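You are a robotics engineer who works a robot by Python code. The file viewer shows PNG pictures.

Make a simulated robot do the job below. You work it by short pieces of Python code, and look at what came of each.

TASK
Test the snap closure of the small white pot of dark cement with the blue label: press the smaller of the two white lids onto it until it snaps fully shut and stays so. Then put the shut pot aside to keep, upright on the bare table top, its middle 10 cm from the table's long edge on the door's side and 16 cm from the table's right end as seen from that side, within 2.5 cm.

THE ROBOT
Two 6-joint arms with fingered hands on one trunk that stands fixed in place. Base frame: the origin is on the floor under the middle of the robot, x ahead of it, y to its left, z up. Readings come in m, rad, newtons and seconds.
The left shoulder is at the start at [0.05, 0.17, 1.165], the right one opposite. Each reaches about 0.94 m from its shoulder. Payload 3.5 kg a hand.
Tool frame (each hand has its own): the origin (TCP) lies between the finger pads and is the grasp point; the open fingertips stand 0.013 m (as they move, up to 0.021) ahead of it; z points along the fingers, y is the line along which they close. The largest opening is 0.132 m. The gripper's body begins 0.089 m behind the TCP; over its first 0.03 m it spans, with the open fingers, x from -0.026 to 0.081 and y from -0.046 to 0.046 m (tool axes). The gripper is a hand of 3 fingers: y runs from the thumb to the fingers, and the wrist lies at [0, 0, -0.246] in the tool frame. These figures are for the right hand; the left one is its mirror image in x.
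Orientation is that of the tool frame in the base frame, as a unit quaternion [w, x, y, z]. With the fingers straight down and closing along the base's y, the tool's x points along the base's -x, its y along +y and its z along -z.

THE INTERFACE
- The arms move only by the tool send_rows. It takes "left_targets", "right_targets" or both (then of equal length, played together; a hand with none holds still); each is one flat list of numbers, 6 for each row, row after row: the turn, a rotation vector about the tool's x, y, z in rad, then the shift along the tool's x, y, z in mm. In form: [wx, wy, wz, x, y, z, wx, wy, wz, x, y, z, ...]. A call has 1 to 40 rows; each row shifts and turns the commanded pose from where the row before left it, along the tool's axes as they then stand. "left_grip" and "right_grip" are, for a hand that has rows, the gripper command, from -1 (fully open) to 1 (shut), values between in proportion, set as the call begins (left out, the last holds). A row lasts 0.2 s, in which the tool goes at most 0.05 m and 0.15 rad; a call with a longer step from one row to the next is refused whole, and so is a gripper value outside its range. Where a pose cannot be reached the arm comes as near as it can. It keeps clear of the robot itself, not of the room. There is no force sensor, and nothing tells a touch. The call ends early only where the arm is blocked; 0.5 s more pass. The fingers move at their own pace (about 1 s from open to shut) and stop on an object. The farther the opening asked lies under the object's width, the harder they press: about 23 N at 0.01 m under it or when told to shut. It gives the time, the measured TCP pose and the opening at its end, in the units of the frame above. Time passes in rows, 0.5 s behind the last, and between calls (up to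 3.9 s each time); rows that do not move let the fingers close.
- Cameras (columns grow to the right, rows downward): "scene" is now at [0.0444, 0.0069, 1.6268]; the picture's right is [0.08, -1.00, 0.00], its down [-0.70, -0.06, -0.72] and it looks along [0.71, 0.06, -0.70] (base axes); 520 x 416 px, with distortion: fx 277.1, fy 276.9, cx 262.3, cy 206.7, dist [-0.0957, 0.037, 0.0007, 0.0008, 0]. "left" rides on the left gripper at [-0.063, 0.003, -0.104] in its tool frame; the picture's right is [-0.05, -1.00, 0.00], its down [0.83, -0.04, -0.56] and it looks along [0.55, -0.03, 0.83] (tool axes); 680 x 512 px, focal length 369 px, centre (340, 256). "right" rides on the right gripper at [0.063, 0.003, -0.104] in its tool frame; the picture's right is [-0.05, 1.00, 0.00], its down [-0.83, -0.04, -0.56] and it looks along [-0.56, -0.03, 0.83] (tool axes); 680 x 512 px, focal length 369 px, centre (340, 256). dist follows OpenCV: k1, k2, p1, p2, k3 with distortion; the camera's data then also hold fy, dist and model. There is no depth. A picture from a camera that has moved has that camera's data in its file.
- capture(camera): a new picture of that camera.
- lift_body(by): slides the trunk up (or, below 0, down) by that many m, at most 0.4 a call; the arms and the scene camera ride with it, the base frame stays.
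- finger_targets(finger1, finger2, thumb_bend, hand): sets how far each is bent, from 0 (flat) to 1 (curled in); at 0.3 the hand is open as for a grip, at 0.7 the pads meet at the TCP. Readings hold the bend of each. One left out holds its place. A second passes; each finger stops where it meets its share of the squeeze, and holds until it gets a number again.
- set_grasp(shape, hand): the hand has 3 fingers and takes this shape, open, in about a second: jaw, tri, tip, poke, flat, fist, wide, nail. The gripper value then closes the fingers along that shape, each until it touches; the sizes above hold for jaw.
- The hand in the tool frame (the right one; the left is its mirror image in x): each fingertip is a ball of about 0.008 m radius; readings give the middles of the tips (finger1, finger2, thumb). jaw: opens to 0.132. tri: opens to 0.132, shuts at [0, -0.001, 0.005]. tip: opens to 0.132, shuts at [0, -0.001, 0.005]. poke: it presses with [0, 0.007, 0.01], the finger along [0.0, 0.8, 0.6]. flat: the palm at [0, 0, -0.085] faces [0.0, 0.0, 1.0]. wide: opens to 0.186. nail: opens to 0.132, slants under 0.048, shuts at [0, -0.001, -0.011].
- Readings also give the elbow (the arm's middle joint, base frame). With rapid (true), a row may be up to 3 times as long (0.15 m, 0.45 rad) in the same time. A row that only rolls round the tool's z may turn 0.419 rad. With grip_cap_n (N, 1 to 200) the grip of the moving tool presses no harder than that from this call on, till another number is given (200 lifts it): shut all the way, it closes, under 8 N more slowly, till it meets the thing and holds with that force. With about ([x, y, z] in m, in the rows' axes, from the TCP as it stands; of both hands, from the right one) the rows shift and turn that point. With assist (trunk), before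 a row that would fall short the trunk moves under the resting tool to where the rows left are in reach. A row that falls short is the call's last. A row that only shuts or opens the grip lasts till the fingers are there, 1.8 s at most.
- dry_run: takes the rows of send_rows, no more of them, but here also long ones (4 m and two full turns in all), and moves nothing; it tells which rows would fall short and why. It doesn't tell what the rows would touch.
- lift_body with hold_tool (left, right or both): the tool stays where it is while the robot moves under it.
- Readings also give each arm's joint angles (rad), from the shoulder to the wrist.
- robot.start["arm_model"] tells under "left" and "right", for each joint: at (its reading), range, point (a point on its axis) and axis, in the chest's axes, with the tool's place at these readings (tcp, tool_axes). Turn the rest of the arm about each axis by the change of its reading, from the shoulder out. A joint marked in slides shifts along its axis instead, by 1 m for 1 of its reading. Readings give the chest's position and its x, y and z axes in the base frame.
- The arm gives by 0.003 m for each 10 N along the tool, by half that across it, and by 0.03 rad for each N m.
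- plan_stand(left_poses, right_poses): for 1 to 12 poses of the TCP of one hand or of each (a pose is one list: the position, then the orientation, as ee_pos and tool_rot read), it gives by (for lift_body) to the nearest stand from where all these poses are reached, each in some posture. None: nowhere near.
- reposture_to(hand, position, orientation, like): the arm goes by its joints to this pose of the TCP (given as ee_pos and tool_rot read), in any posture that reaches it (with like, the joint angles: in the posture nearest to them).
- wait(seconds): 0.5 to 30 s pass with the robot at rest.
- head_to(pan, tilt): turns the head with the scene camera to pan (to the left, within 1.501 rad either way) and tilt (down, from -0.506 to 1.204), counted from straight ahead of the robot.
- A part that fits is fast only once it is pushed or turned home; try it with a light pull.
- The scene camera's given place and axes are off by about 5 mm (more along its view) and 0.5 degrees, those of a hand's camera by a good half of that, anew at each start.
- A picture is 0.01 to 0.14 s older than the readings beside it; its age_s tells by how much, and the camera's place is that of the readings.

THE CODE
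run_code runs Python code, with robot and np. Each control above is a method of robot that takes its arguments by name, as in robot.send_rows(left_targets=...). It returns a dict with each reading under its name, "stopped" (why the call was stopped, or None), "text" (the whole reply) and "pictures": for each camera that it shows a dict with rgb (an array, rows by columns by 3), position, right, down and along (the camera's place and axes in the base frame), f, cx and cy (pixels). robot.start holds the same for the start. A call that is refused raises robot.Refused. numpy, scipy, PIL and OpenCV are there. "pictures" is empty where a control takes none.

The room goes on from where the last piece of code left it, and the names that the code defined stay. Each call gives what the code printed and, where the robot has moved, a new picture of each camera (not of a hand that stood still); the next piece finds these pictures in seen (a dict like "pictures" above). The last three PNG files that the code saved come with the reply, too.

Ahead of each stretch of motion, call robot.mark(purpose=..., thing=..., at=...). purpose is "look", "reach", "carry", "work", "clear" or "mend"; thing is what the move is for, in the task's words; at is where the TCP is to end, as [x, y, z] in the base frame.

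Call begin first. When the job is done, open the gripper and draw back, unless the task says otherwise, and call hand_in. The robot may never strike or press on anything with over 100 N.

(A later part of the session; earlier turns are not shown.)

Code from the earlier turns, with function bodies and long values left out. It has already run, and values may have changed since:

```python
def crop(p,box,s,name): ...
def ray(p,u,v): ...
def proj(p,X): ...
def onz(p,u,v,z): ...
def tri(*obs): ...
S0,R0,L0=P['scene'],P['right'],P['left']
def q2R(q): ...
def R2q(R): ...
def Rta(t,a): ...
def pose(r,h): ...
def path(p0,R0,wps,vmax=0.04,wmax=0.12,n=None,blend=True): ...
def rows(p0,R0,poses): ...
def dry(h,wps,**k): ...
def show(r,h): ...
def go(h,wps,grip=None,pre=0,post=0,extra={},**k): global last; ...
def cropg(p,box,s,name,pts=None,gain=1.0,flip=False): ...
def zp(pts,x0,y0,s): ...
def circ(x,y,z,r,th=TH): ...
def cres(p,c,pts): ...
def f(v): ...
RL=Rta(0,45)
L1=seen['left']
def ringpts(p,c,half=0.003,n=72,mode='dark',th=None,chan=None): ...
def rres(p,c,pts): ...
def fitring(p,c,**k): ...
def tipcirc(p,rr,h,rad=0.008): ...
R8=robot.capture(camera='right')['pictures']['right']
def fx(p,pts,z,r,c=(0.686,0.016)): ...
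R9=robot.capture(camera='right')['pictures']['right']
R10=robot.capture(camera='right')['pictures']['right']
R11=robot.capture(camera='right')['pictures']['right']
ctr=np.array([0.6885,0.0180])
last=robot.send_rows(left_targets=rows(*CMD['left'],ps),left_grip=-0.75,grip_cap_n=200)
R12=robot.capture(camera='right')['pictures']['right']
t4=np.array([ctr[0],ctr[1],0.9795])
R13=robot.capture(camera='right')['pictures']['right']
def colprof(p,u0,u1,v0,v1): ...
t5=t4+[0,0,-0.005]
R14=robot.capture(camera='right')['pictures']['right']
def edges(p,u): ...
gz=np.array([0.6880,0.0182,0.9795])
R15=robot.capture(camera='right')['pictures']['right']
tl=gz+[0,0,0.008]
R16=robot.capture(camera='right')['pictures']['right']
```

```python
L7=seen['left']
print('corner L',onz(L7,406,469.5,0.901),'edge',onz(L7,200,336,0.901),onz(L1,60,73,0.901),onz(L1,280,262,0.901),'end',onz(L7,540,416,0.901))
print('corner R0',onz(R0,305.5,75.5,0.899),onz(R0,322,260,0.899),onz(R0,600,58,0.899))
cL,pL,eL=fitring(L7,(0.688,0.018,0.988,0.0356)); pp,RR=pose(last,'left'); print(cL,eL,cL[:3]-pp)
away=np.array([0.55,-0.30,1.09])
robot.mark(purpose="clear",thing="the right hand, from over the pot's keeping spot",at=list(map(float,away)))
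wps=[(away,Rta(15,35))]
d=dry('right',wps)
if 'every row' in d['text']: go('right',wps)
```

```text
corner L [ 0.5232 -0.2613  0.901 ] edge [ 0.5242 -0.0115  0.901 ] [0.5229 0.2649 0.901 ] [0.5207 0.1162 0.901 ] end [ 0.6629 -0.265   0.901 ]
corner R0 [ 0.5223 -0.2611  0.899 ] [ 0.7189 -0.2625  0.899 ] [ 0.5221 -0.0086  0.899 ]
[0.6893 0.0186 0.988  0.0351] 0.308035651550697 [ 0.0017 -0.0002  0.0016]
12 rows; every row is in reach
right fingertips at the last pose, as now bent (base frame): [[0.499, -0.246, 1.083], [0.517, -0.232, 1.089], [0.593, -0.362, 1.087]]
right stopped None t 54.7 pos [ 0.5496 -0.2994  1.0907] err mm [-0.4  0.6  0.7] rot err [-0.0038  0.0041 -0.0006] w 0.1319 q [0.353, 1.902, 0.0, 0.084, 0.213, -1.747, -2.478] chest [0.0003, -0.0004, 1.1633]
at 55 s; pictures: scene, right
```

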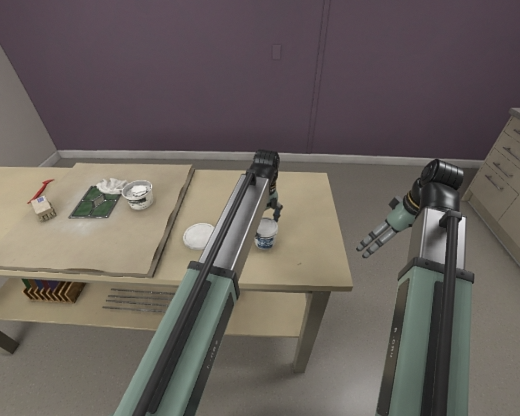

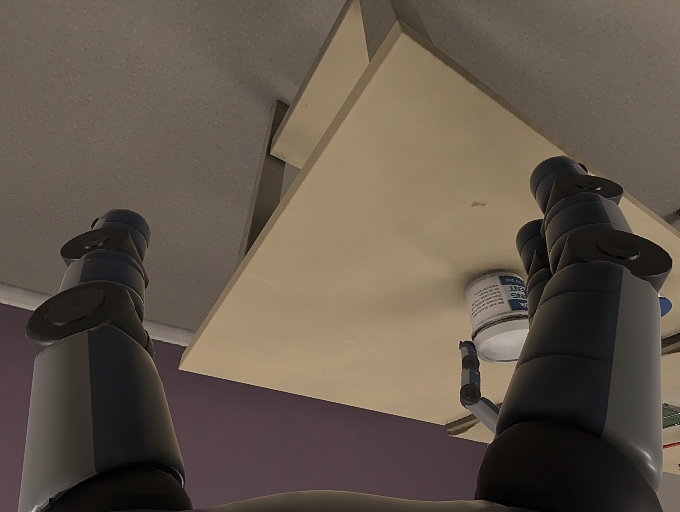

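```python
tgt=np.array([0.6217,-0.1018,0.9790]); RT=Rta(0,35)
robot.mark(purpose="carry",thing="the shut pot, to its keeping spot",at=list(map(float,tgt)))
wps=[(tl+[-0.006,-0.011,0.008],RL),(tgt+[0.002,0.004,0.015],RT),(tgt,RT)]
d=dry('left',wps,vmax=0.018)
if 'every row' in d['text']: go('left',wps,vmax=0.018)
print(last['left_fingertips'])
R17=robot.capture(camera='right')['pictures']['right']
cropg(R17,(340,0,640,330),3,'b.png',gain=1.4,flip=True)
```

```text
13 rows; every row is in reach
left fingertips at the last pose, as now bent (base frame): [[0.605, -0.056, 0.974], [0.585, -0.07, 0.974], [0.65, -0.142, 0.975]]
left stopped None t 57.8 pos [ 0.6221 -0.1018  0.9802] err mm [0.4 0.  1.2] rot err [0.0038 0.0012 0.0029] w 0.0776 q [-0.445, 1.669, 0.0, 0.216, -0.003, -1.672, 2.628] chest [0.0001, -0.0005, 1.1633]
[[-0.0122, 0.0462, 0.0052], [0.0121, 0.0461, 0.0053], [-0.0005, -0.0499, 0.0029]]
at 58 s; pictures: scene, left, b.png
```

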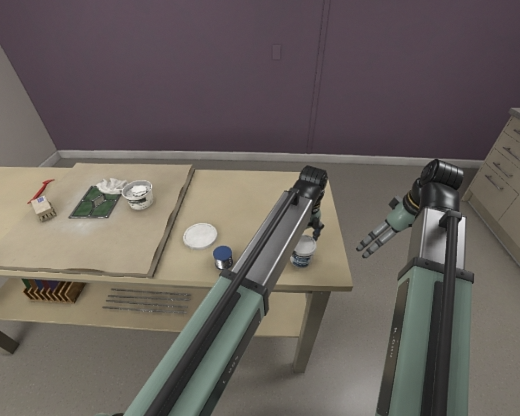

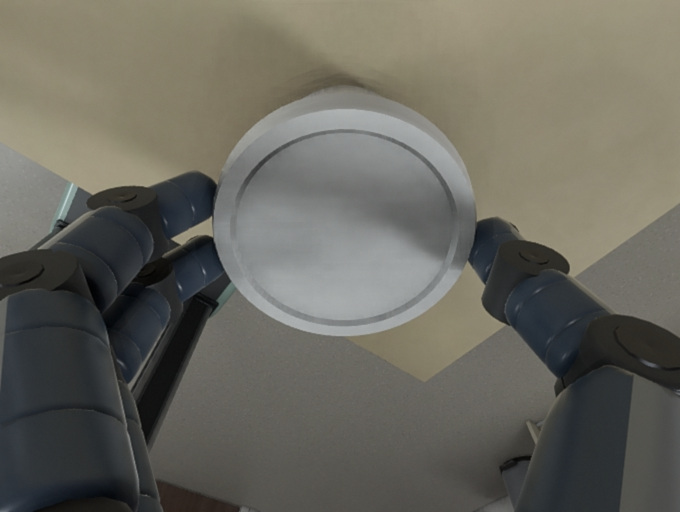

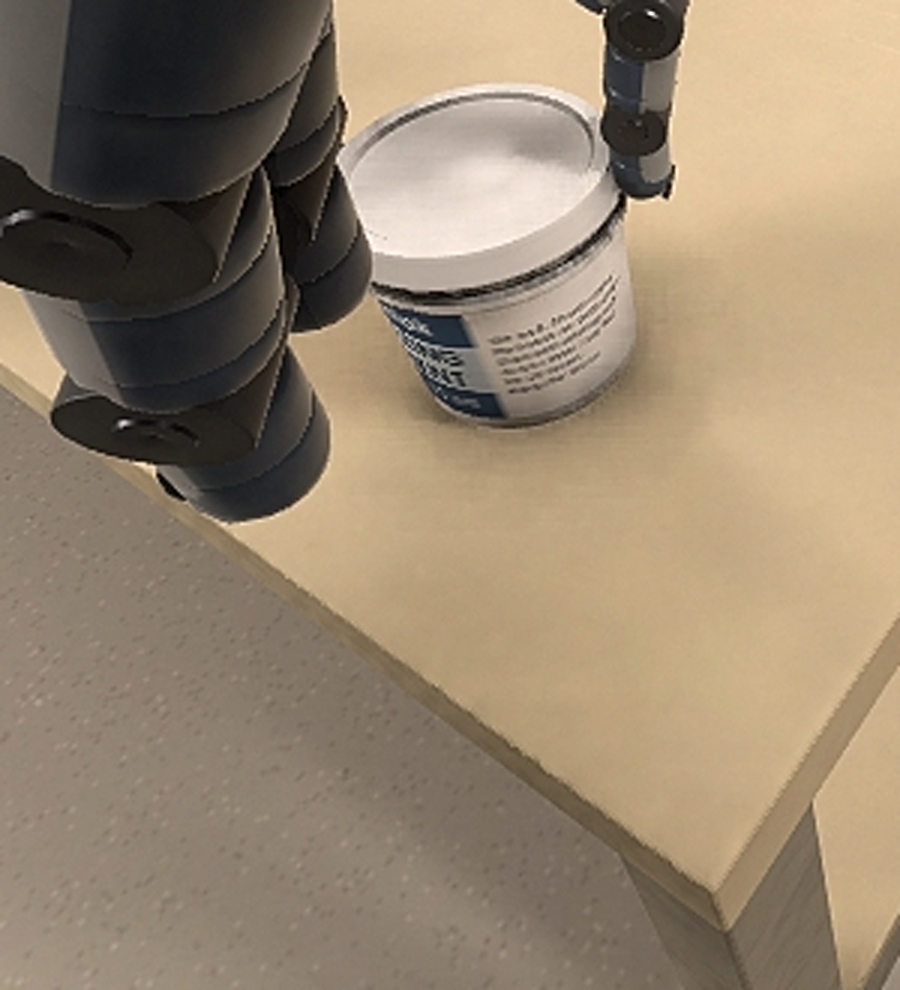

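```python
L8=seen['left']
cL,pL,eL=fitring(L8,(0.623,-0.102,0.9815,0.0352)); cr=onz(L8,424.5,381.5,0.901)
print('lid',cL,'corner',cr,'edge',onz(L8,30,160,0.901),'end',onz(L8,660,217,0.901),'offsets',cL[:2]-cr[:2],'panel',onz(L8,200,493,0))
dx,dy=cL[:2]-cr[:2]
if abs(dx-0.10)<0.01 and abs(dy-0.16)<0.01:
    end=np.array([0.60,0.02,1.12])
    robot.mark(purpose="clear",thing="the shut pot",at=list(map(float,end)))
    wps=[(tgt+[0,0,0.06],RT),(end,Rta(0,25))]
    d=dry('left',wps,vmax=0.035)
    if 'every row' in d['text']: go('left',wps,vmax=0.035,pre=2,grip=-1)
R18=robot.capture(camera='right')['pictures']['right']
cropg(R18,(400,170,560,320),6,'b.png',gain=1.4,flip=True)
```

```text
lid [ 0.6232 -0.1026  0.9815  0.0352] corner [ 0.5248 -0.2599  0.901 ] edge [0.5249 0.0218 0.901 ] end [ 0.7054 -0.2613  0.901 ] offsets [0.0984 0.1573] panel [-1.8105 -0.9049  0.    ]
10 rows; every row is in reach
left fingertips at the last pose, as now bent (base frame): [[0.591, 0.067, 1.115], [0.569, 0.057, 1.115], [0.62, -0.025, 1.116]]
left stopped None t 61.8 pos [0.5993 0.0219 1.1191] err mm [-0.7  1.9 -0.9] rot err [0.0039 0.0009 0.0012] w 0.1322 q [-0.265, 1.911, 0.0, 0.183, -0.003, -1.913, 2.271] chest [-0.0, -0.0004, 1.1633]
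at 62 s; pictures: scene, left, b.png
```

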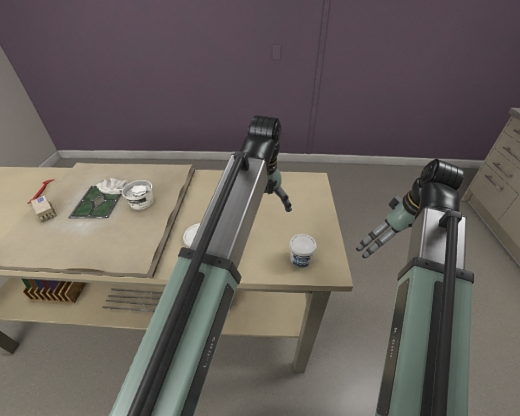

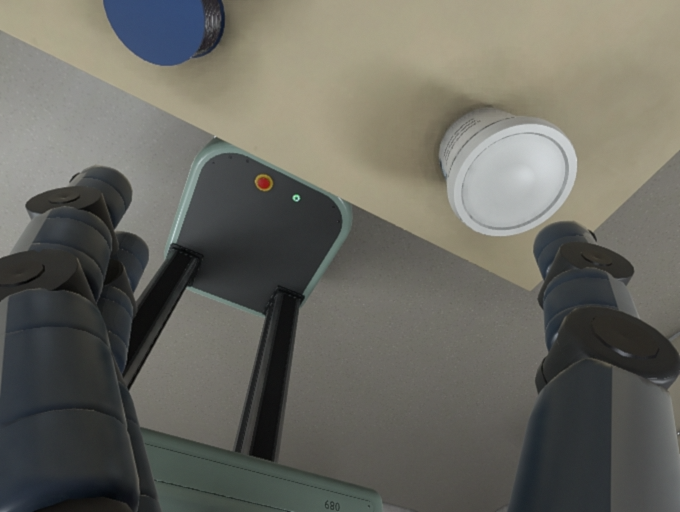

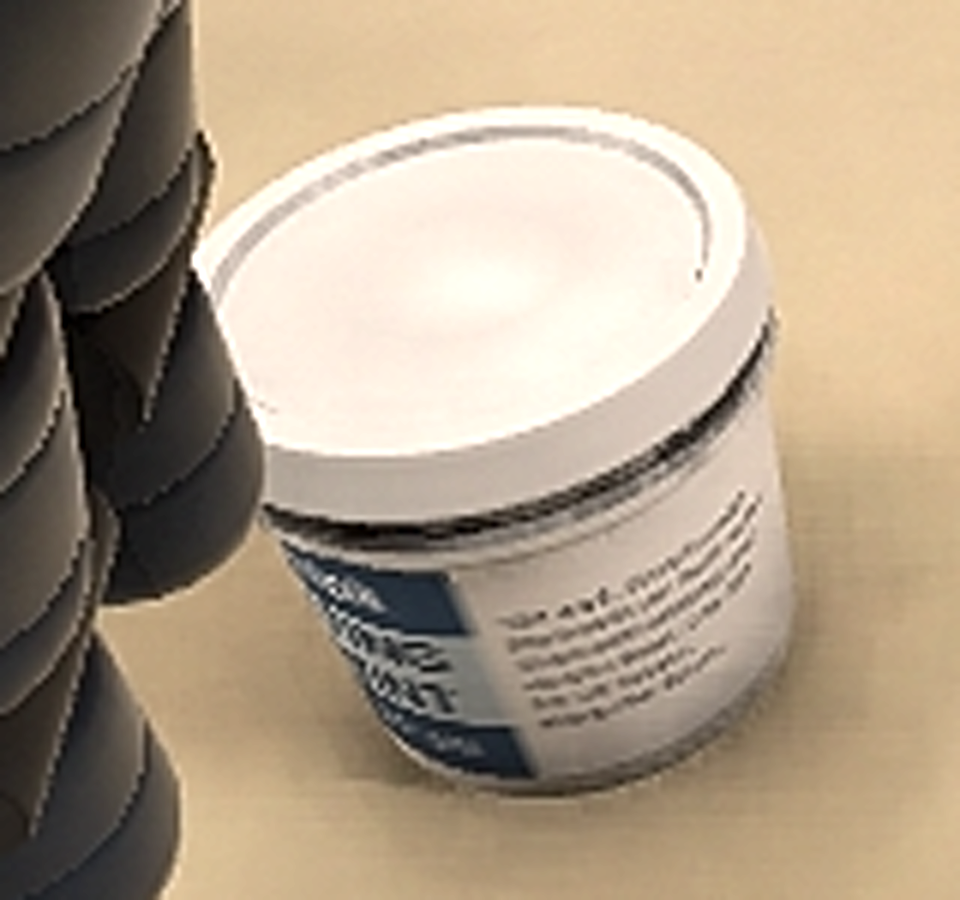

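```python
L9=seen['left']
cL,pL,eL=fitring(L9,(0.623,-0.102,0.9815,0.0352)); cr=onz(L9,530,291,0.901)
print(cL,eL,cr,cL[:2]-cr[:2], onz(L9,660,168,0.901), onz(L9,100,80,0.901))
print('spool top centre',onz(L9,153,15,0.95))
```

```text
[ 0.6227 -0.1028  0.9815  0.0351] 0.0825958525372073 [ 0.5236 -0.2588  0.901 ] [0.0991 0.156 ] [ 0.6854 -0.2597  0.901 ] [0.5245 0.1986 0.901 ]
spool top centre [0.5987 0.1523 0.95  ]
at 62 s; pictures: none, as the robot has not moved
```

Request:
hand_in()

```text
Handed in.
```

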